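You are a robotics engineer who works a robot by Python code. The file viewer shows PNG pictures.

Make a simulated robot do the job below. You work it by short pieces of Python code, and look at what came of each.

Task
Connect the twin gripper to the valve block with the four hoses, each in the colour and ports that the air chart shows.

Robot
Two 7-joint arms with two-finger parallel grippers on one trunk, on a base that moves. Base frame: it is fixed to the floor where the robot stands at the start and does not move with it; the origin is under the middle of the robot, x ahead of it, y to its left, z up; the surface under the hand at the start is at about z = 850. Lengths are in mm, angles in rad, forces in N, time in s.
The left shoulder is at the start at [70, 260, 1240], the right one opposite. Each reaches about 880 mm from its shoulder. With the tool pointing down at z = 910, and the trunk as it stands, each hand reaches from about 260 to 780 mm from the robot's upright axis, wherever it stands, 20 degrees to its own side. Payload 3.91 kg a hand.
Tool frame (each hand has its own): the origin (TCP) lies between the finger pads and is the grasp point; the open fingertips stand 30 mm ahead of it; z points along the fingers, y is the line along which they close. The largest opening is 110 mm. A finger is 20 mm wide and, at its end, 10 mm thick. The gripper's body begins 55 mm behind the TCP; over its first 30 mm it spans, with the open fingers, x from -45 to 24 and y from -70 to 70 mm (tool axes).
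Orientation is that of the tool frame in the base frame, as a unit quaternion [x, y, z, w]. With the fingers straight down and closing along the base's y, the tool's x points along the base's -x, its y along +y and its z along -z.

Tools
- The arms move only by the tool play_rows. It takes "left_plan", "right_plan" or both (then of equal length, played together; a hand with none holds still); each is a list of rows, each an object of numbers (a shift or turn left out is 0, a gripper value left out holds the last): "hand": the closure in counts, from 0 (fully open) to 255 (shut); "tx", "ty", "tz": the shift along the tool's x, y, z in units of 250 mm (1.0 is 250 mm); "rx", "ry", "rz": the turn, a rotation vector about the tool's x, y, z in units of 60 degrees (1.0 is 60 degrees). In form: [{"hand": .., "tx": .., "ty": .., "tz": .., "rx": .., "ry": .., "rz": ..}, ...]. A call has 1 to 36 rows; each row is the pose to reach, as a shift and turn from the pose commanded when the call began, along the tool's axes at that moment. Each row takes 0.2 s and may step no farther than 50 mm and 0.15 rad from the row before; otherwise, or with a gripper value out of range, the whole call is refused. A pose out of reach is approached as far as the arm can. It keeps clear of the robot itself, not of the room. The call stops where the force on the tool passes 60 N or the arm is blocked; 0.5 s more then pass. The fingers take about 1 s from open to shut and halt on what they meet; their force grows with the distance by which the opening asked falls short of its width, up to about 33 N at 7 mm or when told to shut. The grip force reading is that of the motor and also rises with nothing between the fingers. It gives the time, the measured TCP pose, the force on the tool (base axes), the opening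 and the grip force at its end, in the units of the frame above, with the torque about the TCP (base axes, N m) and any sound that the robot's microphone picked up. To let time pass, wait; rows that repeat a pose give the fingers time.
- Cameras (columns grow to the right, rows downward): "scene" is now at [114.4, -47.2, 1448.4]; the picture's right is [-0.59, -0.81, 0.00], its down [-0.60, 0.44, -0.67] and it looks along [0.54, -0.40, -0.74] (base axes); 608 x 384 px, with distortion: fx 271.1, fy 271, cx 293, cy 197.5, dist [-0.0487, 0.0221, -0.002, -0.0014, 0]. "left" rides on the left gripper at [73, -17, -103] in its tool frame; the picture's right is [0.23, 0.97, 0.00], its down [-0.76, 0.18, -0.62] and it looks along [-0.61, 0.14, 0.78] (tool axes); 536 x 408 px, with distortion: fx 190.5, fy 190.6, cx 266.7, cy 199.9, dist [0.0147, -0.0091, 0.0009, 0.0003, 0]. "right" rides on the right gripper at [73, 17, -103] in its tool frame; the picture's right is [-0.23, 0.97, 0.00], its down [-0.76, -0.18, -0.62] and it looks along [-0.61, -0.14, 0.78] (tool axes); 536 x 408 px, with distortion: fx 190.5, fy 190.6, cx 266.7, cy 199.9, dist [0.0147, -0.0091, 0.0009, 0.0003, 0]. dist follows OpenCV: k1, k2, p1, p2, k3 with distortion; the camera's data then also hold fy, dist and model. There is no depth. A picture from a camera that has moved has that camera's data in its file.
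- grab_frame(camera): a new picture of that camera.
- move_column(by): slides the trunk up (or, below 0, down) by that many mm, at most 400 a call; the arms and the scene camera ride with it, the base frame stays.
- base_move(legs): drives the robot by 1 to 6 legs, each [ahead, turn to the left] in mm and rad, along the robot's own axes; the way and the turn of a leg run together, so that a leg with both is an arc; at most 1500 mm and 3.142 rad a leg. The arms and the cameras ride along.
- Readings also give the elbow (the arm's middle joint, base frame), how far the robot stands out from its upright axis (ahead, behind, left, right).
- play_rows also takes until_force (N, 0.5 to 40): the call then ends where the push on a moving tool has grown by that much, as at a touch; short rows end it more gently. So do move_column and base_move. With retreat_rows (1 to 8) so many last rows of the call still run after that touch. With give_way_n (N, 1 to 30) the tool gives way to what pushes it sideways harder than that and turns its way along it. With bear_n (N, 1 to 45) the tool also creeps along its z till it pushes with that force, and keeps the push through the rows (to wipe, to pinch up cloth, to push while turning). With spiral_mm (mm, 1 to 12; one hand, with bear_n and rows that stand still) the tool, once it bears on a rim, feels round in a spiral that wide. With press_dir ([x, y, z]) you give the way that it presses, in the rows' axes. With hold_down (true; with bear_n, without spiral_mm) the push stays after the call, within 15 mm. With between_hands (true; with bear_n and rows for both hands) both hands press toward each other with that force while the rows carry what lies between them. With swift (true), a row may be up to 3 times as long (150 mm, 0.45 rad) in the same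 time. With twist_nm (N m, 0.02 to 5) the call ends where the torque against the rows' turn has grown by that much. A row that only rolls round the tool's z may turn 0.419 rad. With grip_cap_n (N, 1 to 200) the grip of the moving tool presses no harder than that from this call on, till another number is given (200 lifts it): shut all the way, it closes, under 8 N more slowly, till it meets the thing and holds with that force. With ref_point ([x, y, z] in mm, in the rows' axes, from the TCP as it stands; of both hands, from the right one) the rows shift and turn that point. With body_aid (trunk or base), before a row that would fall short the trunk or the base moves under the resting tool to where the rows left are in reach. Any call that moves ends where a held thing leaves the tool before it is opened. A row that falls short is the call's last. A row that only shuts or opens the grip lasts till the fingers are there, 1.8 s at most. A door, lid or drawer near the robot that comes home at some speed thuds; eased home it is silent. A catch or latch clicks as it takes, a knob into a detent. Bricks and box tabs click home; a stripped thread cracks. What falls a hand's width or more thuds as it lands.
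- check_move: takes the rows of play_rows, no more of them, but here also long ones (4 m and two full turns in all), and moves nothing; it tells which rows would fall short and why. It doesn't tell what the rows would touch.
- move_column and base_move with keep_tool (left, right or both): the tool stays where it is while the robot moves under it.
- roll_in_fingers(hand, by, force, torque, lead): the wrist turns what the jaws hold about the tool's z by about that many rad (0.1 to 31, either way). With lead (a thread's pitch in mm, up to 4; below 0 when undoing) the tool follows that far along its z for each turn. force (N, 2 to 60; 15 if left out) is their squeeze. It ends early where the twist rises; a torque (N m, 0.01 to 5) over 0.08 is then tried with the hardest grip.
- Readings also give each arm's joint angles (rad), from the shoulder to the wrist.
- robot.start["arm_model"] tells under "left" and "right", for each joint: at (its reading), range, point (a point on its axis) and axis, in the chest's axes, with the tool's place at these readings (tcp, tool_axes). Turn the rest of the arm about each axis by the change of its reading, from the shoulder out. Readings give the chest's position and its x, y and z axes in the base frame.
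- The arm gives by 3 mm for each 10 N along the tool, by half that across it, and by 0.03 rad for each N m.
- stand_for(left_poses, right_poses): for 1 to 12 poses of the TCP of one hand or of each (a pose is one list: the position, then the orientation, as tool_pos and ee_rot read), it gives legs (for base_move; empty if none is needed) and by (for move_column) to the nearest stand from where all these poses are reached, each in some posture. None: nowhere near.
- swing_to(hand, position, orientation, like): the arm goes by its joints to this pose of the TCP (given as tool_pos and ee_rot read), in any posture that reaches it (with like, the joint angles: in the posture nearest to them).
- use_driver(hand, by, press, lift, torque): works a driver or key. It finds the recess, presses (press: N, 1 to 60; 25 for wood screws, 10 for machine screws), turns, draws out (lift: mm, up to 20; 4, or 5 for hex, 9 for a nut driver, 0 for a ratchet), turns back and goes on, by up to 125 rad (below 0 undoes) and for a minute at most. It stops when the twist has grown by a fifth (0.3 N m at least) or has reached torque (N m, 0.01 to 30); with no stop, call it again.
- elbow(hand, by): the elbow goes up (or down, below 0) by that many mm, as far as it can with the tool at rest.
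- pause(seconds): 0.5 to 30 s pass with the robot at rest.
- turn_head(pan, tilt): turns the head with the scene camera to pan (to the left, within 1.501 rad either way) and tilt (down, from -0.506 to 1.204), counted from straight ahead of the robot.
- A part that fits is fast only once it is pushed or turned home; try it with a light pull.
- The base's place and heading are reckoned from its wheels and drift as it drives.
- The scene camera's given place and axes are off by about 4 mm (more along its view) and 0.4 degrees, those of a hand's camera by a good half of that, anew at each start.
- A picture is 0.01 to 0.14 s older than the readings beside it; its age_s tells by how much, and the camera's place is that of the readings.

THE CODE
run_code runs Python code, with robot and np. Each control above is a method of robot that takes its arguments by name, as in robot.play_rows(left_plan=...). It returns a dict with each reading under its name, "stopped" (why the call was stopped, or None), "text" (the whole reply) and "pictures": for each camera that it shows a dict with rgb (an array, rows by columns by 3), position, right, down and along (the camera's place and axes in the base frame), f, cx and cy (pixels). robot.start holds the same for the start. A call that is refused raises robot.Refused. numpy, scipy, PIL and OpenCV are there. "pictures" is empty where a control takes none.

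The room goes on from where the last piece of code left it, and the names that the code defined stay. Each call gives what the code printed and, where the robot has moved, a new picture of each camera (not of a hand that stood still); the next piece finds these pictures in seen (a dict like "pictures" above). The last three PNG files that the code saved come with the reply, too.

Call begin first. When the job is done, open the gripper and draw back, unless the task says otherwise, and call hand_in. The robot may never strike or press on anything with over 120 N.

Request:
begin()

```text
The code runs in /workdir/runs/start0.
clock: 0.0
left_tool_pos: [454.1, 357.6, 1197.8]
left_ee_rot: [0.001, 1.0, -0.001, 0.0]
left_force: [0.6, 0.3, 1.5]
left_ft_torque: [-0.01, 0.0, 0.0]
left_finger_gap: 110.0
left_gripper_force: 0.1
left_joint angles: [2.48, 0.782, -2.157, 1.948, -1.459, 0.6, 2.581]
left_elbow: [258.6, 511.3, 1455.5]
right_tool_pos: [416.5, -475.7, 1222.4]
right_ee_rot: [0.0, 1.0, -0.001, 0.0]
right_force: [0.4, -0.4, 0.3]
right_ft_torque: [0.03, 0.04, 0.01]
right_finger_gap: 110.2
right_gripper_force: 0.0
right_joint angles: [-0.237, 2.405, 0.271, 1.878, -1.203, 0.735, 2.243]
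right_elbow: [166.6, -510.4, 1510.5]
trunk travel left (down, up): [-750.0, 190.0]
robot x, y, heading: [-0.4, 4.2, -0.001]
stands out: [506.0, 284.0, 589.0, 590.0]
chest position: [-0.5, -0.1, 1239.9]
chest axes: [[1.0, 0.0, -0.0001], [0.0, 1.0, 0.0], [0.0001, 0.0, 1.0]]
head pan, tilt: [-0.634, 0.838]
at 0 s; pictures: scene, right, left
```

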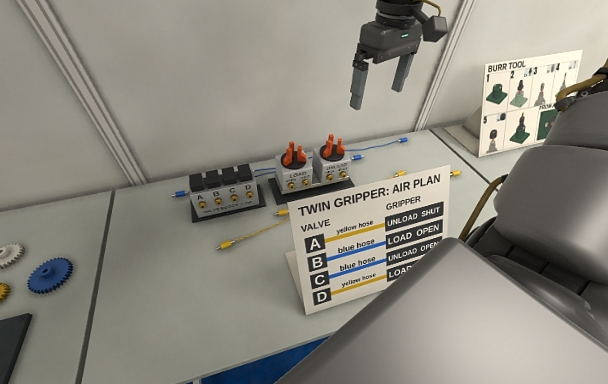

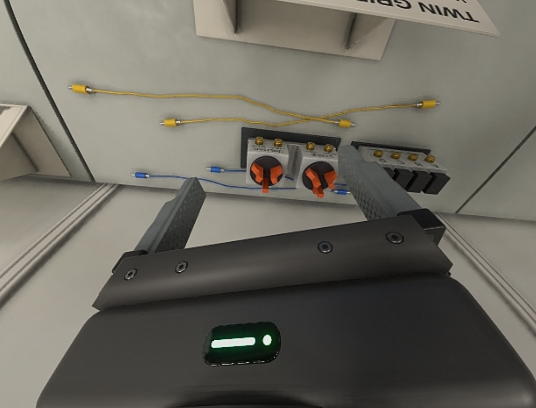

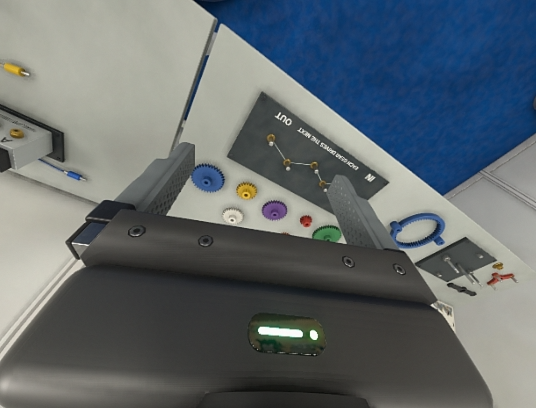

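```python
import numpy as np, cv2, os
from PIL import Image
print(robot.start.keys())
for k,v in robot.start['pictures'].items():
    print(k,{a:(b if a!='rgb' else b.shape) for a,b in v.items()})
print(robot.start['arm_model'])
def big(p,name,box=None,s=3):
    im=Image.fromarray(p['rgb'])
    if box: im=im.crop(box)
    im=im.resize((int(im.width*s),int(im.height*s)),Image.LANCZOS); im.save(name)
P=robot.start['pictures']
big(P['scene'],'a.png',(150,110,480,330),4)
big(P['right'],'b.png',(50,0,500,230),3)
```

```text
dict_keys(['stopped', 'text', 'clock', 'left_tool_pos', 'left_ee_rot', 'left_force', 'left_ft_torque', 'left_finger_gap', 'left_gripper_force', 'left_joint angles', 'left_elbow', 'right_tool_pos', 'right_ee_rot', 'right_force', 'right_ft_torque', 'right_finger_gap', 'right_gripper_force', 'right_joint angles', 'right_elbow', 'trunk travel left (down, up)', 'robot x, y, heading', 'stands out', 'chest position', 'chest axes', 'head pan, tilt', 'pictures', 'arm_model'])
scene {'position': array([ 114.4,  -47.2, 1448.4]), 'right': array([-5.922e-01, -8.058e-01,  1.000e-04]), 'down': array([-0.5984,  0.4398, -0.6697]), 'along': array([ 0.5396, -0.3966, -0.7427]), 'f': 271.1, 'cx': 293.0, 'cy': 197.5, 'fy': 271.0, 'dist': array([-0.0487,  0.0221, -0.002 , -0.0014,  0.    ]), 'model': 'radial', 'age_s': 0.096, 'rgb': (384, 608, 3)}
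right {'position': array([ 345.2, -458.8, 1324.9]), 'right': array([0.2263, 0.974 , 0.    ]), 'down': array([ 0.761 , -0.1768,  0.6242]), 'along': array([ 0.608 , -0.1413, -0.7813]), 'f': 190.5, 'cx': 266.7, 'cy': 199.9, 'fy': 190.6, 'dist': array([ 0.0147, -0.0091,  0.0009,  0.0003,  0.    ]), 'model': 'radial', 'age_s': 0.082, 'rgb': (408, 536, 3)}
left {'position': array([ 381.1,  341.4, 1300.4]), 'right': array([-2.287e-01,  9.735e-01, -3.000e-04]), 'down': array([0.7606, 0.1789, 0.624 ]), 'along': array([ 0.6076,  0.1425, -0.7814]), 'f': 190.5, 'cx': 266.7, 'cy': 199.9, 'fy': 190.6, 'dist': array([ 0.0147, -0.0091,  0.0009,  0.0003,  0.    ]), 'model': 'radial', 'age_s': 0.078, 'rgb': (408, 536, 3)}
{'left': {'at': [2.48029, 0.78278, -2.15758, 1.94744, -1.45997, 0.60127, 2.58082], 'range': [[-1.15192, 2.96706], [-0.40143, 2.56563], [-2.56563, 2.56563], [0.03491, 2.51327], [-1.46608, 1.46608], [-2.00713, 2.00713], [-3.00197, 3.00197]], 'point': [[69.8, 187.8, 0.1], [69.8, 260.2, 0.1], [119.3, 340.3, 63.6], [259.3, 508.8, 215.6], [415.9, 334.8, 212.1], [453.1, 358.1, 148.1], [453.1, 358.1, 93.1]], 'axis': [[0.0, -1.0, 0.0], [-0.7893, 0.0, 0.614], [-0.4353, -0.7053, -0.5595], [0.4174, 0.3926, -0.8195], [-0.6982, -0.4386, -0.5657], [-0.5318, 0.8468, -0.0002], [-0.0002, 0.0001, 1.0]], 'slides': [False, False, False, False, False, False, False], 'tcp': [453.1, 358.0, -41.9], 'tool_axes': [[-1.0, -0.0001, -0.0002], [-0.0001, 1.0, -0.0001], [0.0002, -0.0001, -1.0]]}, 'right': {'at': [-0.23667, 2.40541, 0.27018, 1.8778, -1.20218, 0.73548, 2.24275], 'range': [[-1.15192, 2.96706], [-0.40143, 2.56563], [-2.56563, 2.56563], [0.03491, 2.51327], [-1.46608, 1.46608], [-2.00713, 2.00713], [-3.00197, 3.00197]], 'point': [[69.8, -187.8, 0.1], [69.8, -260.1, 0.1], [89.5, -336.3, 81.9],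 [165.9, -508.0, 271.1], [384.6, -435.2, 230.0], [417.0, -475.9, 172.5], [417.0, -475.9, 117.5]], 'axis': [[0.0, -1.0, 0.0], [-0.9722, 0.0, 0.2343], [0.1736, -0.6714, 0.7204], [-0.1079, 0.7142, 0.6916], [0.4614, -0.5803, 0.6712], [0.7826, 0.6225, 0.0002], [0.0003, -0.0001, -1.0]], 'slides': [False, False, False, False, False, False, False], 'tcp': [417.0, -475.9, -17.5], 'tool_axes': [[-1.0, 0.0001, -0.0003], [0.0001, 1.0, -0.0001], [0.0003, -0.0001, -1.0]]}}
at 0 s; pictures: a.png, b.png
```

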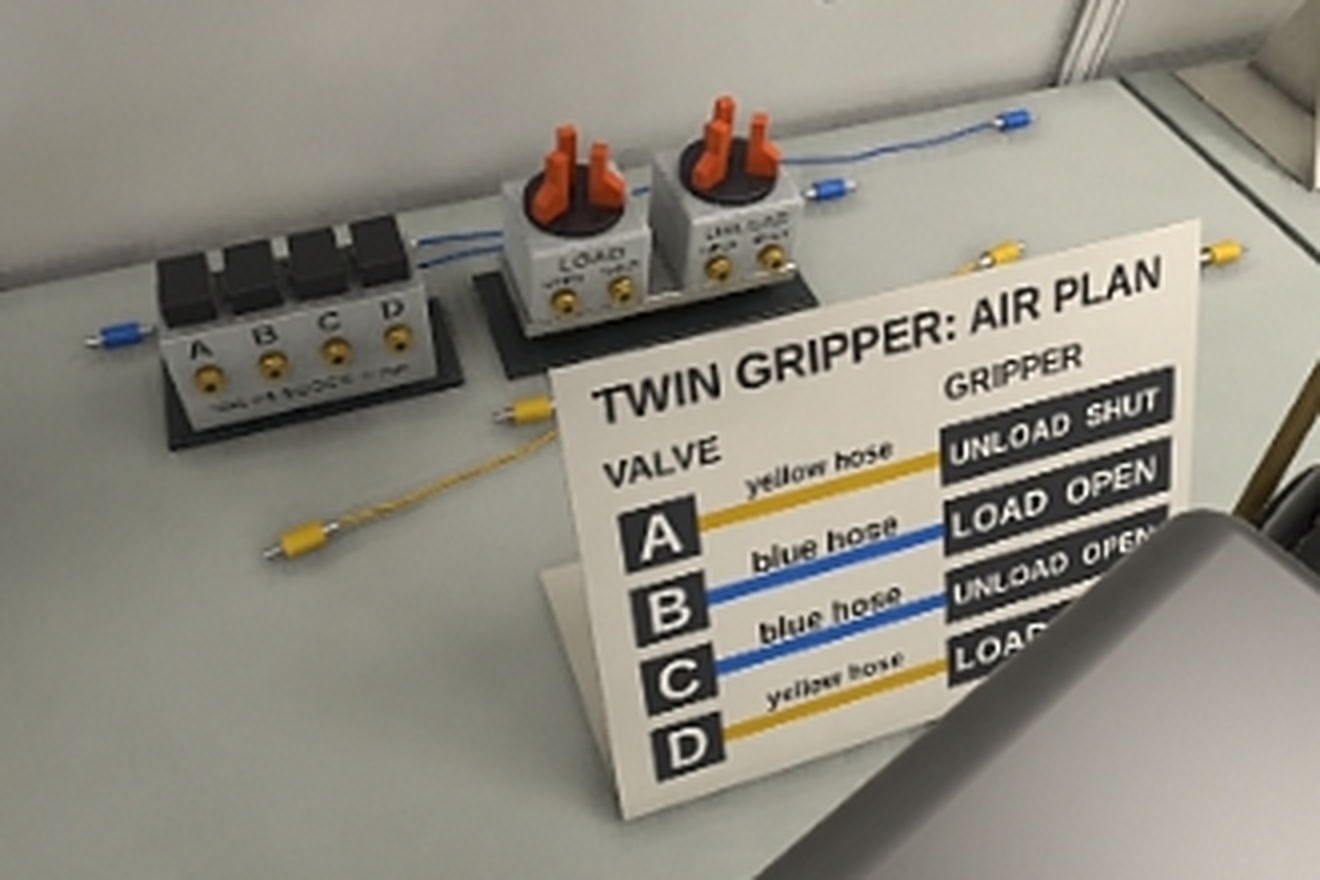

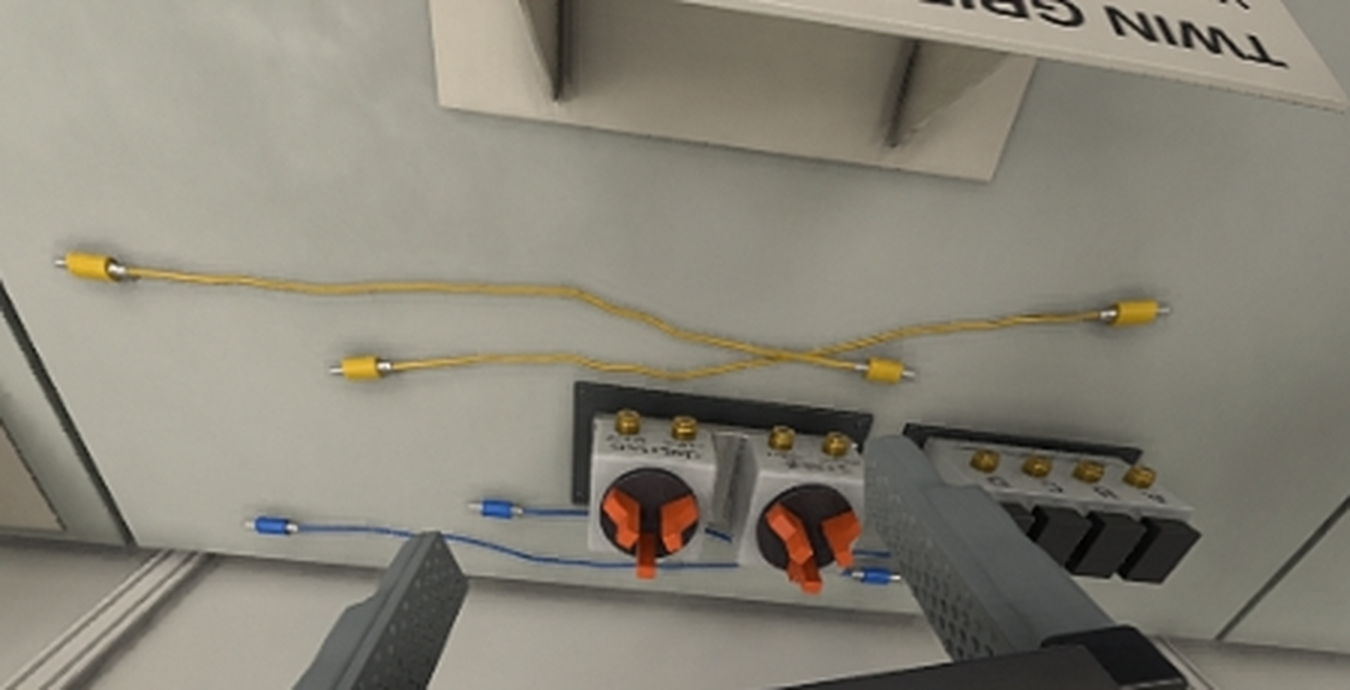

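```python
from scipy.spatial.transform import Rotation as Rot
np.set_printoptions(precision=2,suppress=True,linewidth=150)
def K(p): return np.array([[p['f'],0,p['cx']],[0,p.get('fy',p['f']),p['cy']],[0,0,1.]])
def camR(p):
    M=np.array([p['right'],p['down'],p['along']],float).T
    u,s,vt=np.linalg.svd(M); return u@vt
def ray(p,uv):
    x=cv2.undistortPoints(np.array([[uv]],float),K(p),np.array(p['dist'],float))[0,0]
    d=camR(p)@np.array([x[0],x[1],1.]); return np.array(p['position'],float),d/np.linalg.norm(d)
def onz(p,uv,z):
    o,d=ray(p,uv); return o+d*(z-o[2])/d[2]
def proj(p,X):
    X=np.atleast_2d(np.array(X,float)); c=(X-p['position'])@camR(p)
    return cv2.projectPoints(c,np.zeros(3),np.zeros(3),K(p),np.array(p['dist'],float))[0][:,0]
def tri(obs):
    A=np.zeros((3,3));b=np.zeros(3)
    for p,uv in obs:
        o,d=ray(p,uv); M=np.eye(3)-np.outer(d,d); A+=M;b+=M@o
    X=np.linalg.solve(A,b)
    return X,[ (proj(p,X)[0]-uv).round(1).tolist() for p,uv in obs]
S=P['scene'];Rr=P['right']
def s(x,y): return (150+x/4,110+y/4)
def r(x,y): return (50+x/3,y/3)
for n,a,b in [('yel near left',s(303,540),r(1135,313)),('yel2',s(530,409),r(885,370)),('yel3',s(1000,253),r(362,368)),('yel4',s(1220,253),r(88,266)),('blue',s(1013,120),r(270,525)),('blue2',s(830,189),r(497,509)),
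  ('A',s(208,380),r(1141,476)),('B',s(273,365),r(1089,471)),('C',s(337,352),r(1037,466)),('D',s(398,338),r(986,461)),('LO',s(565,301),r(836,443)),('LS',s(622,290),r(782,437)),('UO',s(719,269),r(684,426)),('US',s(771,258),r(627,421))]:
    print(n,*tri([(S,a),(Rr,b)]))
for n,a in [('blueL',s(120,334)),('chart bl',s(625,820)),('chart back l',s(541,572)),('table far L',s(0,292)),('table far R',s(1115,80))]:
    print(n,onz(S,a,850))
for uv in [(160,384),(325,332),(75,384),(115,195)]: print(uv,onz(S,uv,850))
print('chart top L',tri([(S,s(551,370)),(Rr,r(1345,110))]))
print('chart foot',onz(Rr,r(440,106),850),onz(Rr,r(990,180),850))
```

```text
yel near left [ 522.42 -128.49  851.55] [[-1.1, -1.1], [-0.7, -1.7]]
yel2 [ 524.49 -308.95  850.23] [[-0.8, -0.6], [-0.5, -1.1]]
yel3 [ 432.47 -720.44  841.45] [[-0.0, -0.0], [-0.0, -0.0]]
yel4 [ 322.09 -879.34  837.79] [[0.8, -0.2], [1.5, 0.6]]
blue [ 552.28 -897.47  828.62] [[0.2, 0.0], [0.3, 0.2]]
blue2 [ 577.13 -664.99  841.34] [[-0.6, -0.4], [-0.6, -0.7]]
A [ 633.52 -127.32  905.37] [[-0.7, -0.9], [-0.5, -1.1]]
B [ 619.9  -168.14  905.22] [[-0.7, -0.8], [-0.5, -1.0]]
C [ 606.04 -208.55  904.55] [[-0.8, -0.9], [-0.6, -1.2]]
D [ 592.25 -248.19  905.07] [[-0.8, -0.9], [-0.6, -1.2]]
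LO [ 552.06 -361.06  904.68] [[-0.5, -0.5], [-0.4, -0.7]]
LS [ 538.14 -400.96  903.4 ] [[-0.6, -0.5], [-0.4, -0.8]]
UO [ 513.84 -472.38  901.74] [[-0.4, -0.3], [-0.4, -0.6]]
US [ 501.87 -514.03  898.33] [[-0.3, -0.2], [-0.3, -0.4]]
blueL [ 764.77 -100.33  850.  ]
chart bl [ 257.42 -187.95  850.  ]
chart back l [ 409.15 -239.73  850.  ]
table far L [865.32 -39.54 850.  ]
table far R [  520.38 -1003.2    850.  ]
(160, 384) [317.79 109.92 850.  ]
(325, 332) [ 206.92 -197.8   850.  ]
(75, 384) [410.78 237.87 850.  ]
(115, 195) [876.94  63.6  850.  ]
chart top L (array([ 384.98, -231.52, 1074.6 ]), [[-1.2, -1.0], [-1.1, -2.6]])
chart foot [ 298.42 -583.42  850.  ] [ 416.35 -242.31  850.  ]
at 0 s; pictures: none, as the robot has not moved
```

```python
st=dict(robot.start)
def upd(r):
    for k,v in r.items():
        if k not in('pictures',): st[k]=v
    return r
def pose(h): return np.array(st[h+'_tool_pos'],float),Rot.from_quat(st[h+'_ee_rot'])
def frame(c):
    r=robot.grab_frame(camera=c)
    return r['pictures'][c] if 'pictures' in r else r
ims=[]
for pan,tilt in [(-0.33,1.2),(-1.2,0.7),(0.5,0.8),(-0.33,0.75)]:
    upd(robot.turn_head(pan=pan,tilt=tilt)); p=frame('scene'); ims.append(p)
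Image.fromarray(np.vstack([np.hstack([ims[0]['rgb'],ims[1]['rgb']]),np.hstack([ims[2]['rgb'],ims[3]['rgb']])])).save('a.png')
print(st['text'])
```

```text
clock: 6.5
left_tool_pos: [454.2, 357.6, 1197.8]
left_ee_rot: [0.001, 1.0, -0.001, 0.0]
left_force: [0.2, -0.5, -0.1]
left_ft_torque: [0.0, -0.01, 0.02]
left_finger_gap: 110.0
left_gripper_force: 0.0
left_joint angles: [2.48, 0.784, -2.157, 1.948, -1.459, 0.6, 2.581]
left_elbow: [258.6, 511.3, 1455.5]
right_tool_pos: [416.6, -475.7, 1222.4]
right_ee_rot: [0.0, 1.0, -0.001, 0.0]
right_force: [0.1, 0.3, -0.1]
right_ft_torque: [0.03, 0.03, 0.0]
right_finger_gap: 110.2
right_gripper_force: 0.0
right_joint angles: [-0.237, 2.405, 0.271, 1.878, -1.203, 0.735, 2.243]
right_elbow: [166.6, -510.4, 1510.5]
trunk travel left (down, up): [-750.0, 190.0]
robot x, y, heading: [-0.4, 4.2, -0.001]
stands out: [506.0, 284.0, 589.0, 590.0]
chest position: [-0.5, -0.1, 1239.9]
chest axes: [[1.0, 0.0, -0.0002], [0.0, 1.0, 0.0], [0.0002, 0.0, 1.0]]
head pan, tilt: [-0.328, 0.749]
at 6 s; pictures: scene, a.png
```

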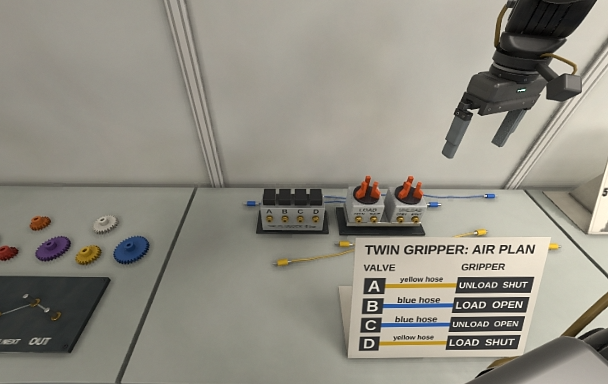

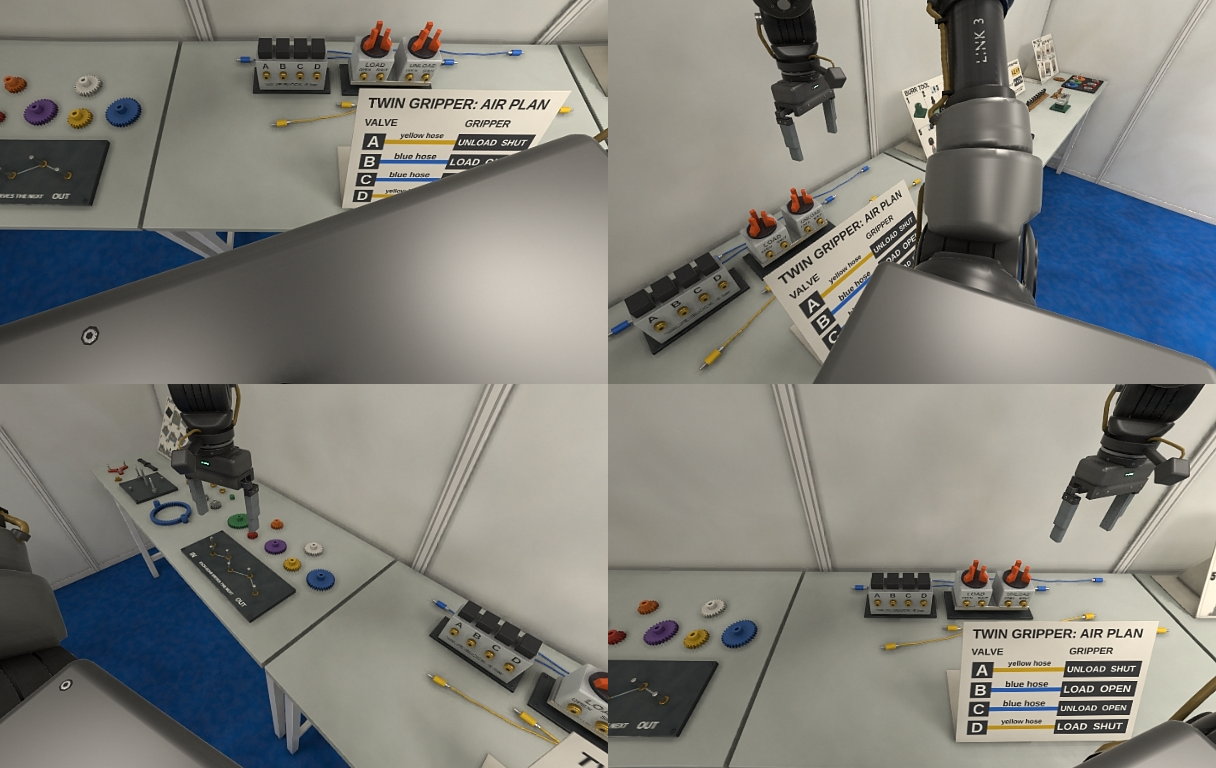

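```python
TH=-0.330
RT=Rot.from_euler('z',TH)
def W(u,v,z): return RT.apply([u,v,z])
def T(X): return RT.inv().apply(X)
R0=Rot.from_quat([0,1,0,0])
def ori(yaw=0,pitch=0,roll=0):
    # degrees. yaw about vertical (table frame); pitch>0: fingers lean toward tool -x (forward); roll about tool x
    return RT*Rot.from_euler('z',yaw,degrees=True)*R0*Rot.from_euler('y',-pitch,degrees=True)*Rot.from_euler('x',roll,degrees=True)
print(T(ori(0,20).apply([0,0,1])))
def mkrows(p0,r0,way,step=40,rstep=0.12,hand=None):
    rows=[];pa,ra=p0,r0
    for pb,rb in way:
        pb=np.array(pb,float)
        dr=(ra.inv()*rb).as_rotvec()
        n=max(1,int(np.ceil(max(np.linalg.norm(pb-pa)/step,np.linalg.norm(dr)/rstep))))
        for i in range(1,n+1):
            p=pa+(pb-pa)*i/n; q=ra*Rot.from_rotvec(dr*i/n)
            t=r0.inv().apply(p-p0)/250; w=(r0.inv()*q).as_rotvec()/(np.pi/3)
            d=dict(tx=float(t[0]),ty=float(t[1]),tz=float(t[2]),rx=float(w[0]),ry=float(w[1]),rz=float(w[2]))
            if hand is not None: d['hand']=hand
            rows.append(d)
        pa,ra=pb,rb
    return rows
def rep(h):
    p,q=pose(h)
    print(h,'T',T(p).round(1),'x',T(q.apply([1,0,0])).round(3),'z',T(q.apply([0,0,1])).round(3),'F',T(st[h+'_force']).round(1),'gap',st[h+'_finger_gap'],'gf',st[h+'_gripper_force'],'q',np.round(st[h+'_joint angles'],2),'stop',st.get('stopped'))
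def go(h,way,step=40,rstep=0.12,hand=None,quiet=False,**kw):
    p0,r0=pose(h)
    rows=mkrows(p0,r0,way,step,rstep,hand)
    assert len(rows)<=36,len(rows)
    r=upd(robot.play_rows(**{h+'_plan':rows},**kw))
    if not quiet: rep(h)
    return r
def chk(h,way,step=100,rstep=0.3):
    p0,r0=pose(h)
    r=robot.check_move(**{h+'_plan':mkrows(p0,r0,way,step,rstep)})
    print(r['text'] if isinstance(r,dict) else r)
chk('right',[(W(600,-230,1130),ori(0,0))])
r=go('right',[(W(600,-230,1130),ori(0,0))])
print(r['text'])
V1=frame('right'); big(V1,'a.png',s=2.5)
```

```text
[ 0.34  0.   -0.94]
every row is in reach
right T [ 600.6 -228.9 1130.2] x [-1.  0. -0.] z [ 0. -0. -1.] F [0.1 0.3 0.4] gap 110.2 gf 0.1 q [-0.68  2.4   0.6   1.82 -1.15  0.53  2.79] stop None
clock: 8.0
left_tool_pos: [454.2, 357.3, 1199.1]
left_ee_rot: [0.001, 1.0, -0.001, 0.0]
left_force: [-0.1, 0.0, 0.2]
left_ft_torque: [-0.02, -0.03, 0.0]
left_finger_gap: 110.0
left_gripper_force: 0.1
left_joint angles: [2.478, 0.784, -2.157, 1.948, -1.459, 0.6, 2.581]
left_elbow: [262.3, 508.4, 1454.6]
right_tool_pos: [494.0, -411.2, 1130.2]
right_ee_rot: [0.166, 0.986, -0.001, 0.001]
right_force: [0.2, 0.2, 0.4]
right_ft_torque: [-0.04, -0.02, 0.0]
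right_finger_gap: 110.2
right_gripper_force: 0.1
right_joint angles: [-0.675, 2.403, 0.604, 1.822, -1.15, 0.527, 2.787]
right_elbow: [271.8, -501.8, 1452.1]
right joints allow a turn about the tool's z of: [0.175, -5.76]
trunk travel left (down, up): [-750.0, 190.0]
robot x, y, heading: [-0.4, 4.2, -0.001]
stands out: [548.0, 284.0, 589.0, 586.0]
chest position: [-0.8, 0.6, 1240.5]
chest axes: [[1.0, -0.0001, 0.0007], [0.0001, 1.0, 0.0], [-0.0007, 0.0, 1.0]]
head pan, tilt: [-0.328, 0.749]
at 8 s; pictures: scene, right, a.png
```

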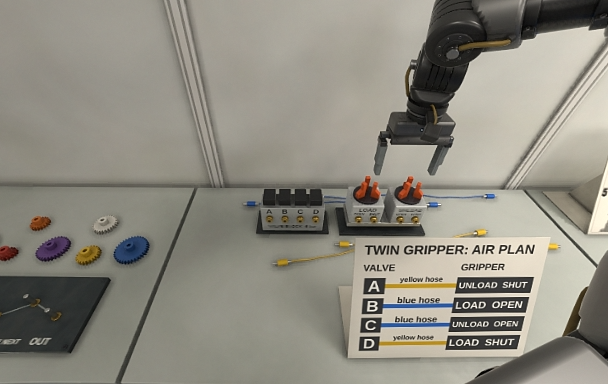

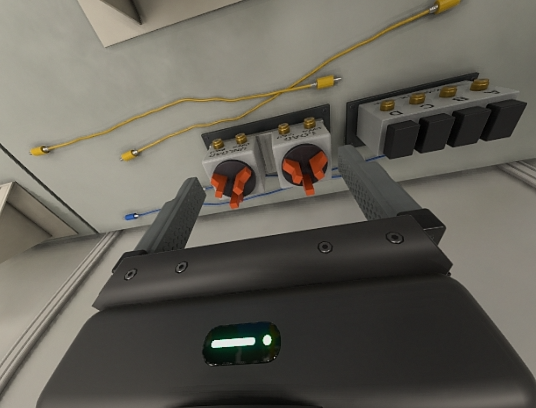

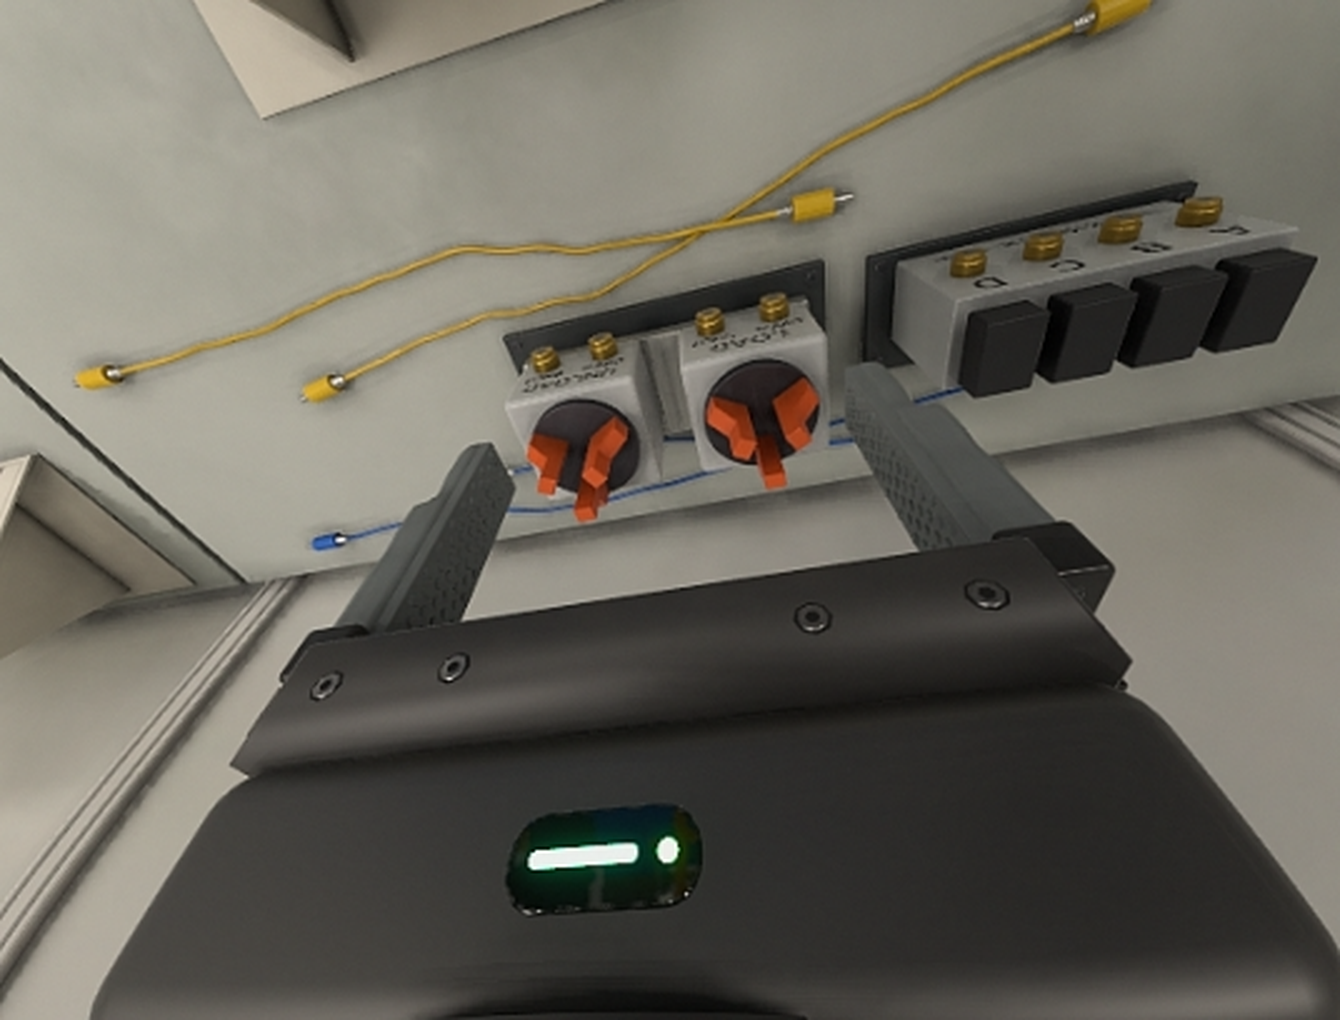

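```python
S2=seen['scene']
def v1(x,y): return (x/2.5,y/2.5)
def line2(pa,uva,pb,uvb):
    o1,d1=ray(pa,uva);o2,d2=ray(pb,uvb)
    t=np.linalg.solve(np.array([d1[:2],-d2[:2]]).T,(o2-o1)[:2]); return T(o1+t[0]*d1),T(o2+t[1]*d2)
print('post L',line2(S2,(215,180),V1,v1(1290,425)))
print('post R',line2(S2,(517,182),V1,v1(270,600)))
for uv in [(250,583),(830,470),(1240,413)]: print('edge',T(onz(V1,v1(*uv),850)))
print('jaw top',[T(tri([(S,s(*a)),(V1,v1(*b))])[0]) for a,b in [((566,128),(775,482)),((724,99),(586,516))]])
print('valve top',T(tri([(S,s(157,262)),(V1,v1(1317,259))])[0]),T(tri([(S,s(395,217)),(V1,v1(970,396))])[0]))
for n,a,b in [('A',(208,380),(1200,208)),('D',(398,338),(968,261)),('LO',(565,301),(774,303)),('US',(771,258),(543,357))]:
    X,e=tri([(S,s(*a)),(V1,v1(*b))]);print(n,T(X),e)
for uv in [(813,205),(97,379),(322,388),(327,542)]: print('plug',T(onz(V1,v1(*uv),859)))
AM=robot.start['arm_model']
def fk(h,q,chest=None,full=False):
    m=AM[h]; Rm=np.eye(3); t=np.zeros(3); pts=[];axs=[]
    for i in range(7):
        a=np.array(m['axis'][i]);a=a/np.linalg.norm(a);p=np.array(m['point'][i])
        pts.append(Rm@p+t);axs.append(Rm@a)
        Ri=Rot.from_rotvec(a*(q[i]-m['at'][i])).as_matrix()
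        t=Rm@(p-Ri@p)+t; Rm=Rm@Ri
    P_=Rm@np.array(m['tcp'])+t; R_=Rm@np.array(m['tool_axes']).T
    if chest is None: chest=(np.array(st['chest position']),np.array(st['chest axes']).T)
    c,A=chest
    if full: return c+A@P_,A@R_,np.array([c+A@x for x in pts]),np.array([A@x for x in axs])
    return c+A@P_,A@R_
def ik(h,p,R,q0,chest=None,it=80,marg=0.05):
    rg=np.array(AM[h]['range']);q=np.array(q0,float);Rm=R.as_matrix()
    for k in range(it):
        P_,R_,pts,axs=fk(h,q,chest,True)
        e=np.r_[(p-P_)/300,Rot.from_matrix(Rm@R_.T).as_rotvec()]
        if np.linalg.norm(e)<1e-3: return q,True
        J=np.vstack([np.cross(axs,P_-pts).T/300,axs.T])
        free=np.ones(7,bool)
        for _ in range(3):
            Jf=J*free
            dq=Jf.T@np.linalg.solve(Jf@Jf.T+1e-3*np.eye(6),e)
            bad=((q<=rg[:,0]+marg+1e-6)&(dq<0))|((q>=rg[:,1]-marg-1e-6)&(dq>0))
            if not (bad&free).any(): break
            free&=~bad
        dq*=min(1,0.4/(np.abs(dq).max()+1e-9))
        q=np.clip(q+dq,rg[:,0]+marg,rg[:,1]-marg)
    return q,False
def iks(h,p,R,chest=None,n=25,seed=0):
    rg=np.array(AM[h]['range']);rs=np.random.RandomState(seed);out=[]
    for i in range(n):
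        q,ok=ik(h,p,R,rs.uniform(rg[:,0],rg[:,1]),chest,it=50)
        if ok: out.append(q)
    return out
print(fk('right',st['right_joint angles'])[0],st['right_tool_pos'])
for q in sorted(iks('right',W(615,-160,925),ori(0,15),n=40),key=lambda q:q[0]): print(q,T(fk('right',q,full=True)[2][3]).round())
```

```text
post L (array([870.77, 292.7 , 852.31]), array([870.77, 292.7 , 847.77]))
post R (array([ 859.59, -783.59,  853.82]), array([ 859.59, -783.59,  855.4 ]))
edge [ 832.45 -792.14  850.  ]
edge [ 824.26 -118.94  850.  ]
edge [844.4  237.82 850.  ]
jaw top [array([ 712.01, -187.52,  995.4 ]), array([ 715.72, -309.91,  991.16])]
valve top [654.79  86.84 986.55] [701.39 -60.33 957.54]
A [638.61  83.82 904.39] [[-0.2, -0.2], [-0.3, -0.3]]
D [639.21 -44.32 902.86] [[-0.0, -0.0], [-0.1, -0.1]]
LO [ 636.68 -164.25  904.33] [[0.3, 0.1], [0.5, 0.3]]
US [ 637.07 -325.75  901.3 ] [[1.0, -0.1], [1.8, 0.0]]
plug [ 593.98 -127.47  859.  ]
plug [ 581.7  -712.58  859.  ]
plug [ 632.9  -534.84  859.  ]
plug [ 789.03 -648.79  859.  ]
[ 494.11 -410.24 1129.71] [494.0, -411.2, 1130.2]
[ 1.47  0.85 -1.62  1.86 -1.41 -0.35  2.9 ] [ 492. -385. 1211.]
[ 1.47  0.85 -1.63  1.86 -1.4  -0.35  2.9 ] [ 492. -385. 1213.]
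[ 1.65  0.83 -1.91  1.88 -1.23 -0.29  2.94] [ 496. -377. 1252.]
[ 1.66  0.82 -1.93  1.89 -1.22 -0.29  2.94] [ 496. -377. 1255.]
[ 1.71  0.81 -2.02  1.89 -1.17 -0.27  2.95] [ 497. -373. 1267.]
[ 1.88 -0.34  2.33  1.92  0.77 -0.17 -2.73] [ 449.   -9. 1332.]
[ 1.89 -0.34  2.34  1.93  0.75 -0.17 -2.73] [ 449.  -11. 1335.]
[ 1.89 -0.33  2.35  1.93  0.75 -0.16 -2.73] [ 450.  -11. 1336.]
[ 1.92 -0.31  2.4   1.93  0.7  -0.16 -2.75] [ 452.  -19. 1344.]
at 8 s; pictures: none, as the robot has not moved
```

```python
import time
def rollz(h,ang,pos=None):
    p0,r0=pose(h); n=int(np.ceil(abs(ang)/0.14))
    pos=p0 if pos is None else pos
    way=[(p0+(pos-p0)*i/n,r0*Rot.from_euler('z',ang*i/n)) for i in range(1,n+1)]
    return go(h,way,rstep=0.145)
rollz('right',-np.pi/2,W(620,-200,1130))
rollz('right',-np.pi/2,W(680,-130,1130))
V2=frame('right'); big(V2,'a.png',(0,0,536,260),s=2.5)
print(st['text'])
```

```text
right T [ 618.9 -200.6 1130. ] x [ 0. -1. -0.] z [-0.  0. -1.] F [ 0.8 -0.5 -0.7] gap 110.2 gf 0.1 q [-0.75  2.47  0.66  1.73 -1.16  0.56  1.21] stop None
right T [ 670.8 -142.  1127.4] x [ 0.97 -0.25  0.01] z [ 0.01  0.   -1.  ] F [0.1 0.  0.6] gap 110.2 gf 0.1 q [-1.03  2.56  1.04  1.37 -1.45  0.47 -0.29] stop None
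clock: 13.5
left_tool_pos: [453.2, 357.0, 1197.2]
left_ee_rot: [0.001, 1.0, -0.001, 0.0]
left_force: [-0.3, 0.1, 0.8]
left_ft_torque: [-0.01, -0.04, 0.03]
left_finger_gap: 110.0
left_gripper_force: 0.1
left_joint angles: [2.478, 0.784, -2.157, 1.95, -1.457, 0.599, 2.583]
left_elbow: [255.9, 507.1, 1456.3]
right_tool_pos: [588.6, -351.7, 1127.4]
right_ee_rot: [0.958, -0.285, 0.003, -0.002]
right_force: [0.1, 0.0, 0.6]
right_ft_torque: [0.03, -0.02, 0.03]
right_finger_gap: 110.2
right_gripper_force: 0.1
right_joint angles: [-1.033, 2.564, 1.042, 1.372, -1.449, 0.473, -0.286]
right_elbow: [361.8, -445.9, 1396.9]
right hand out of reach, approached as far as the arm can: row 11 (row 11: joint 2, 5 at its end (1 is at the shoulder); short by 9.0 mm and 0.122 rad)
right joints allow a turn about the tool's z of: [3.142, -2.618]
trunk travel left (down, up): [-750.0, 190.0]
robot x, y, heading: [-0.4, 4.2, -0.001]
stands out: [664.0, 284.0, 589.0, 528.0]
chest position: [-0.7, -0.4, 1240.9]
chest axes: [[1.0, 0.0, 0.0001], [0.0, 1.0, -0.0001], [-0.0001, 0.0001, 1.0]]
head pan, tilt: [-0.328, 0.749]
at 14 s; pictures: scene, right, a.png
```

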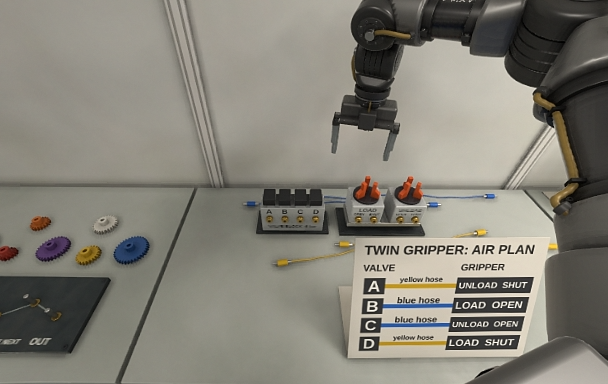

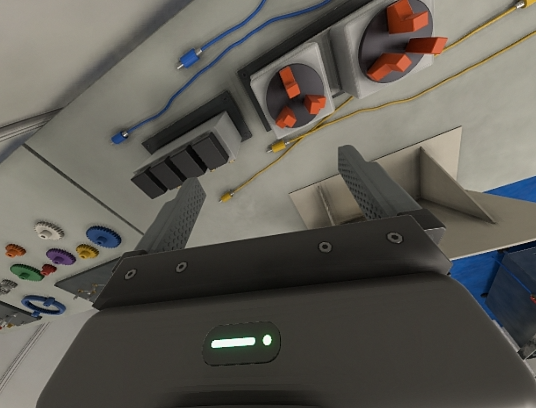

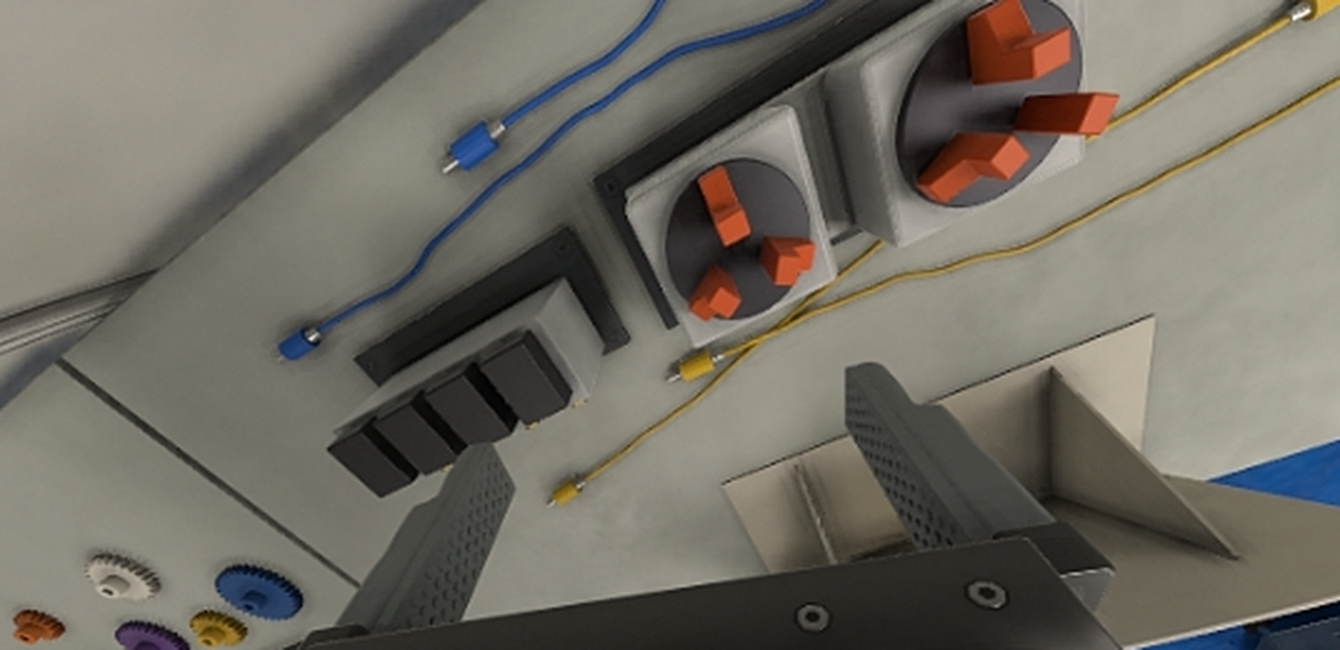

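```python
def ortho(p,u0,u1,v0,v1,z=858,sc=1.5,grid=50):
    us=np.arange(u1,u0,-1/sc);vs=np.arange(v1,v0,-1/sc)
    U,Vv=np.meshgrid(us,vs,indexing='ij')
    X=RT.apply(np.c_[U.ravel(),Vv.ravel(),np.full(U.size,z)])
    c=(X-p['position'])@camR(p); x=c[:,0]/c[:,2];y=c[:,1]/c[:,2];r2=x*x+y*y
    k1,k2,p1,p2,k3=p['dist'];f=1+k1*r2+k2*r2*r2
    xd=x*f+2*p1*x*y+p2*(r2+2*x*x);yd=y*f+p1*(r2+2*y*y)+2*p2*x*y
    mx=xd*p['f']+p['cx'];my=yd*p['fy']+p['cy'];bad=(c[:,2]<=0)|(r2>3.6);mx[bad]=-99
    im=cv2.remap(p['rgb'],mx.reshape(U.shape).astype(np.float32),my.reshape(U.shape).astype(np.float32),cv2.INTER_CUBIC)
    im=np.ascontiguousarray(im)
    if grid:
        ov=im.copy()
        for u in range(int(np.ceil(u0/grid))*grid,int(u1)+1,grid):
            y_=int(round((u1-u)*sc));cv2.line(ov,(0,y_),(im.shape[1],y_),(255,255,255),1);cv2.putText(im,str(u),(2,y_-2),0,0.4,(255,0,0),1)
        for v in range(int(np.ceil(v0/grid))*grid,int(v1)+1,grid):
            x_=int(round((v1-v)*sc));cv2.line(ov,(x_,0),(x_,im.shape[0]),(255,255,255),1);cv2.putText(im,str(v),(x_+2,12),0,0.4,(255,0,0),1)
        im=cv2.addWeighted(im,0.75,ov,0.25,0)
    return im
def save(im,n): Image.fromarray(im).save(n)
save(np.vstack([ortho(V2,450,870,-750,250,sc=1.3),ortho(V1,450,870,-750,250,sc=1.3)]),'a.png')
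for n,a,b in [('jaw1',(775,482),(733,228)),('jaw2',(586,516),(1050,50))]:
    X,e=tri([(V1,v1(*a)),(V2,v1(*b))]);print(n,T(X),e)
for n,a,b in [('valve back D',(970,396),(523,330)),('valve back A',(1275,340),(327,449)),('valve frontA',(1317,259),(382,497)),('plug',(813,205),(697,365))]:
    X,e=tri([(V1,v1(*a)),(V2,v1(*b))]);print(n,T(X),e)
```

```text
jaw1 [ 697.17 -187.02 1014.34] [[1.6, -0.5], [1.9, -1.5]]
jaw2 [ 696.91 -300.76 1013.46] [[0.8, -0.5], [2.0, -1.2]]
valve back D [695.75 -64.94 968.72] [[0.3, -0.0], [0.2, -0.2]]
valve back A [693.79  88.65 975.87] [[1.1, 0.0], [0.5, -0.5]]
valve frontA [650.73  86.63 977.63] [[1.0, -0.0], [0.4, -0.4]]
plug [ 592.73 -127.94  865.34] [[0.6, -0.2], [0.4, -0.3]]
at 14 s; pictures: a.png
```

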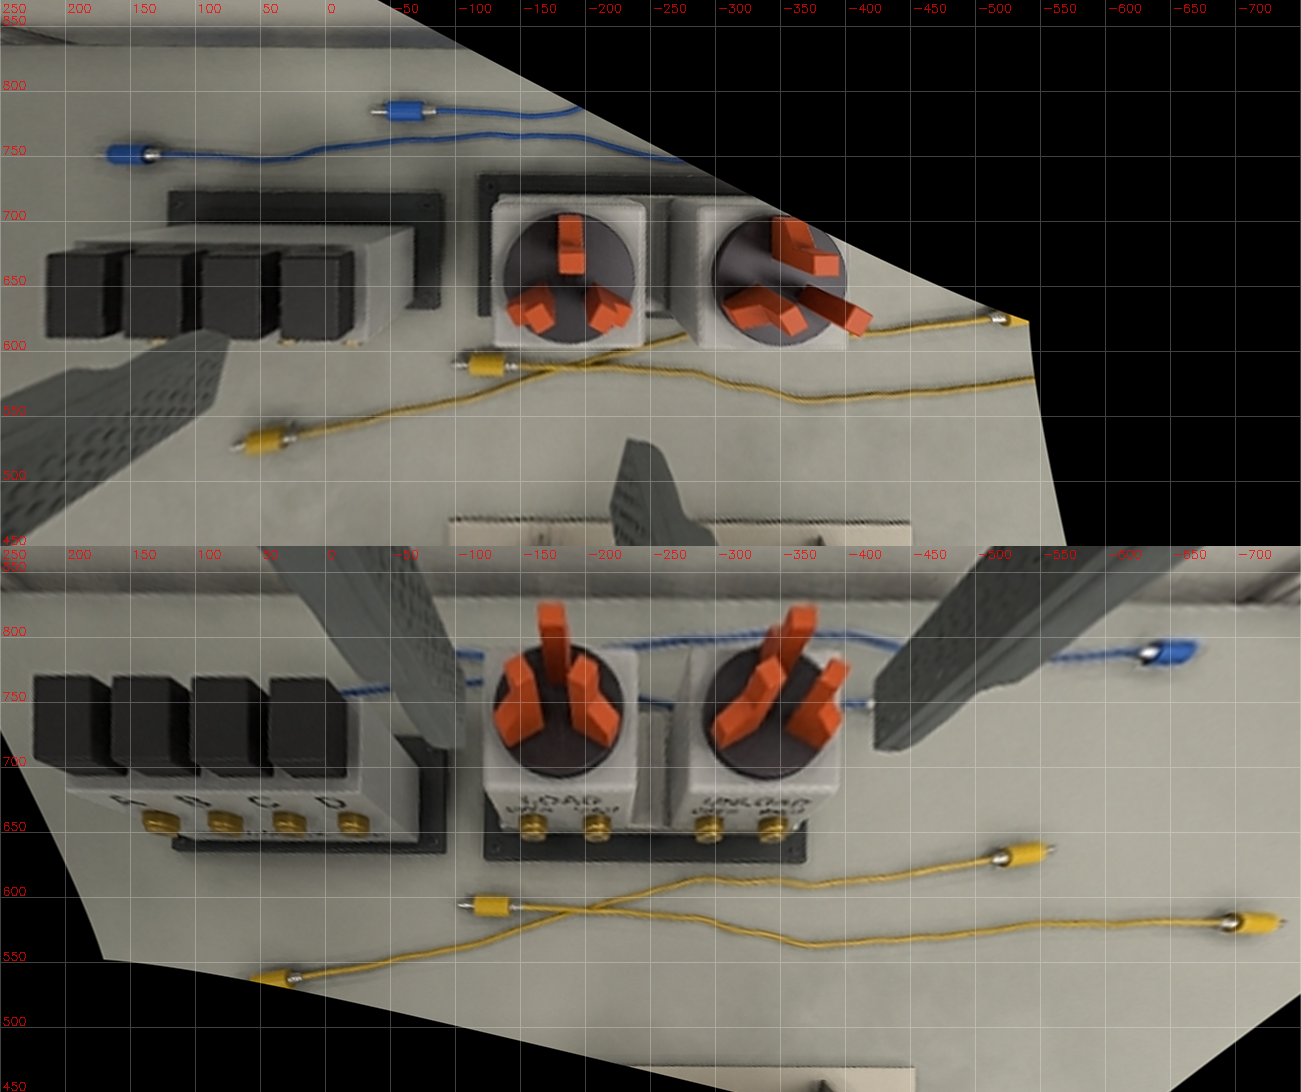

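```python
def oriP(head,tilt=15,roll=0):
    # tool +x toward heading (deg, table frame); fingers lean toward heading by tilt; roll about the level plug axis
    Rb=Rot.from_quat([1,0,0,0])  # x fwd, z down
    return RT*Rot.from_euler('z',head,degrees=True)*Rot.from_euler('x',roll,degrees=True)*Rb*Rot.from_euler('y',tilt,degrees=True)
print(T(oriP(0).apply([0,0,1])),T(oriP(90,15,-10).apply([0,0,1])),T(oriP(-90,15,10).apply([0,0,1])))
def tcp_for(c,R,d=22): return W(*c)-R.apply([0,0,d])
tasks={'A':((618,84,904),oriP(0)),'D':((618,-44,904),oriP(0)),'LO':((618,-164,904),oriP(0)),'US':((618,-325,904),oriP(0)),
 'B1L':((752,153,860),oriP(90,15,-8)),'B1R':((750,-440,860),oriP(-90,15,8)),'B2L':((785,-62,860),oriP(90,15,-8)),'B2R':((789,-649,860),oriP(-90,15,8)),
 'Y1L':((533,45,860),oriP(100)),'Y1R':((633,-535,860),oriP(-80)),'Y2L':((591,-126,860),oriP(90,15,-8)),'Y2R':((581,-712,860),oriP(-90))}
def chestT(u,v,hd,z): return (W(u,v,z),Rot.from_euler('z',TH+hd).as_matrix())
qs={'right':[[-0.7,2.4,0.6,1.6,-1.15,0.5,0],[1.5,0.85,-1.6,1.6,-1.3,-0.3,0],[0.5,1.5,-0.5,1.6,-1.3,0,0]],'left':[[2.4,0.8,-2.1,1.6,-1.3,0.5,0],[1.5,0.85,-1.6,1.6,-1.3,0.3,0],[0,2,0,1.6,-1,0,0]]}
def reach(h,c,R,ch):
    for q0 in qs[h]:
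        q,ok=ik(h,tcp_for(c,R),R,q0,ch,it=60)
        if ok: return q
for cfg in [(0,0,0.33,1240),(0,0,0.33,1140),(0,-200,0,1240),(0,-200,0,1140),(60,-200,0,1240),(60,-200,0,1160),(100,-220,0,1200)]:
    ch=chestT(*cfg)
    print(cfg,{h:[n for n,(c,R) in tasks.items() if reach(h,c,R,ch) is not None] for h in('left','right')})
```

```text
[ 0.26  0.   -0.97] [ 0.17  0.26 -0.95] [ 0.17 -0.26 -0.95]
(0, 0, 0.33, 1240) {'left': [], 'right': ['A', 'D', 'LO', 'US', 'B1R', 'B2L', 'Y1L', 'Y1R', 'Y2L', 'Y2R']}
(0, 0, 0.33, 1140) {'left': [], 'right': ['A', 'D', 'LO', 'US', 'B1L', 'B1R', 'B2L', 'Y1L', 'Y1R', 'Y2L', 'Y2R']}
(0, -200, 0, 1240) {'left': ['A', 'D', 'LO', 'Y1L', 'Y2L'], 'right': ['LO', 'US', 'Y1R', 'Y2L', 'Y2R']}
(0, -200, 0, 1140) {'left': ['A', 'D', 'LO', 'Y1L', 'Y2L'], 'right': ['LO', 'US', 'Y1R', 'Y2L', 'Y2R']}
(60, -200, 0, 1240) {'left': ['A', 'D', 'LO', 'B1L', 'Y1L', 'Y2L'], 'right': ['LO', 'US', 'B1R', 'B2R', 'Y1R', 'Y2L', 'Y2R']}
(60, -200, 0, 1160) {'left': ['A', 'D', 'LO', 'B1L', 'Y1L', 'Y2L'], 'right': ['LO', 'US', 'B1R', 'Y1R', 'Y2L', 'Y2R']}
(100, -220, 0, 1200) {'left': ['A', 'D', 'LO', 'US', 'B1L', 'B2L', 'Y1L', 'Y2L'], 'right': ['LO', 'US', 'B1R', 'B2R', 'Y1R', 'Y2L', 'Y2R']}
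at 14 s; pictures: none, as the robot has not moved
```

```python
def margin(h,q):
    rg=np.array(AM[h]['range']);return np.minimum(q-rg[:,0],rg[:,1]-q)
for z in (1240,1160):
  ch=chestT(0,0,0.33,z);print('z',z)
  for n,(c,R) in tasks.items():
    sol=iks('right',tcp_for(c,R),R,ch,n=30)
    for br,f in (('cur',lambda q:q[1]>1.57),('flip',lambda q:q[1]<=1.57)):
        ss=[q for q in sol if f(q)]
        if ss:
            q=max(ss,key=lambda q:margin('right',q).min())
            print(' ',n,br,q,'m %.2f'%margin('right',q).min(),'elbow',T(fk('right',q,ch,True)[2][3]).round())
```

```text
z 1240
  A flip [ 1.75  0.12 -2.14  1.47 -1.08 -0.03  0.11] m 0.39 elbow [ 513. -122. 1291.]
  D flip [ 1.8   0.45 -2.18  1.78 -1.05 -0.16  0.06] m 0.39 elbow [ 524. -245. 1301.]
  LO flip [ 1.8   0.78 -2.17  1.92 -1.07 -0.25 -0.16] m 0.40 elbow [ 498. -367. 1289.]
  US cur [-0.94  2.15  0.32  1.92 -0.68 -0.14 -0.5 ] m 0.21 elbow [ 432. -456. 1342.]
  US flip [ 1.77 -0.01  2.07  1.89  1.03 -0.22  0.06] m 0.40 elbow [ 512. -126. 1302.]
  B1L flip [ 1.09 -0.15  0.03  0.47 -0.31 -1.31  2.3 ] m 0.25 elbow [ 460.  -59. 1094.]
  B1R flip [1.51 0.27 1.96 0.93 0.93 0.22 2.19] m 0.54 elbow [ 528. -229. 1207.]
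  B2L flip [ 1.51  0.4  -2.    0.73 -0.91  0.38 -2.33] m 0.56 elbow [ 528. -222. 1204.]
  Y1L flip [ 1.52  0.48 -1.88  1.74 -1.   -0.05 -1.75] m 0.47 elbow [ 528. -250. 1214.]
  Y1R flip [1.51 0.34 1.9  1.29 1.   0.05 1.64] m 0.47 elbow [ 527. -257. 1210.]
  Y2L flip [ 1.53  0.91 -1.91  1.87 -0.93 -0.18 -1.94] m 0.54 elbow [ 481. -408. 1219.]
  Y2R flip [1.48 0.86 2.07 0.76 0.95 0.31 1.71] m 0.50 elbow [ 461. -439. 1205.]
z 1160
  A flip [ 1.92  0.13 -2.13  1.54 -1.11  0.11  0.15] m 0.36 elbow [ 500. -129. 1275.]
  D flip [ 2.    0.44 -2.21  1.85 -1.07 -0.01  0.1 ] m 0.36 elbow [ 506. -250. 1289.]
  LO cur [-1.1   2.37  0.91  1.99 -1.12 -0.08 -0.1 ] m 0.05 elbow [ 481. -371. 1273.]
  LO flip [ 2.03  0.78 -2.22  1.99 -1.13 -0.09 -0.1 ] m 0.34 elbow [ 482. -371. 1272.]
  US cur [-0.69  2.15  0.29  1.97 -0.84 -0.01 -0.47] m 0.41 elbow [ 403. -466. 1307.]
  US flip [ 2.09  0.04  2.18  1.98  0.82 -0.01 -0.05] m 0.38 elbow [ 482. -154. 1331.]
  B1L flip [ 1.2  -0.11  0.05  0.5  -0.75 -1.43  2.71] m 0.29 elbow [ 479.  -67. 1052.]
  B1R flip [1.7  0.24 1.97 1.07 0.93 0.32 2.05] m 0.53 elbow [ 528. -219. 1194.]
  B2L flip [ 1.65  0.44 -1.99  0.85 -1.03  0.39 -2.3 ] m 0.44 elbow [ 529. -238. 1177.]
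  Y1L flip [ 1.68  0.5  -1.82  1.83 -1.09  0.06 -1.65] m 0.38 elbow [ 527. -258. 1189.]
  Y1R cur [-0.89  2.08  0.21  1.4  -0.99  0.19  0.4 ] m 0.26 elbow [ 415. -478. 1257.]
  Y1R flip [1.92 0.4  2.15 1.47 0.61 0.33 1.29] m 0.41 elbow [ 512. -281. 1259.]
  Y2L cur [-1.05  2.4   0.58  2.   -0.59  0.01 -1.71] m 0.11 elbow [ 479. -369. 1283.]
  Y2L flip [ 1.8   0.92 -2.02  1.97 -0.99 -0.05 -1.81] m 0.48 elbow [ 477. -412. 1204.]
  Y2R cur [-0.93  1.91  0.13  0.91 -0.99  0.38  0.05] m 0.22 elbow [ 381. -520. 1213.]
  Y2R flip [1.81 0.82 1.99 0.97 0.86 0.46 1.49] m 0.57 elbow [ 467. -428. 1203.]
at 14 s; pictures: none, as the robot has not moved
```

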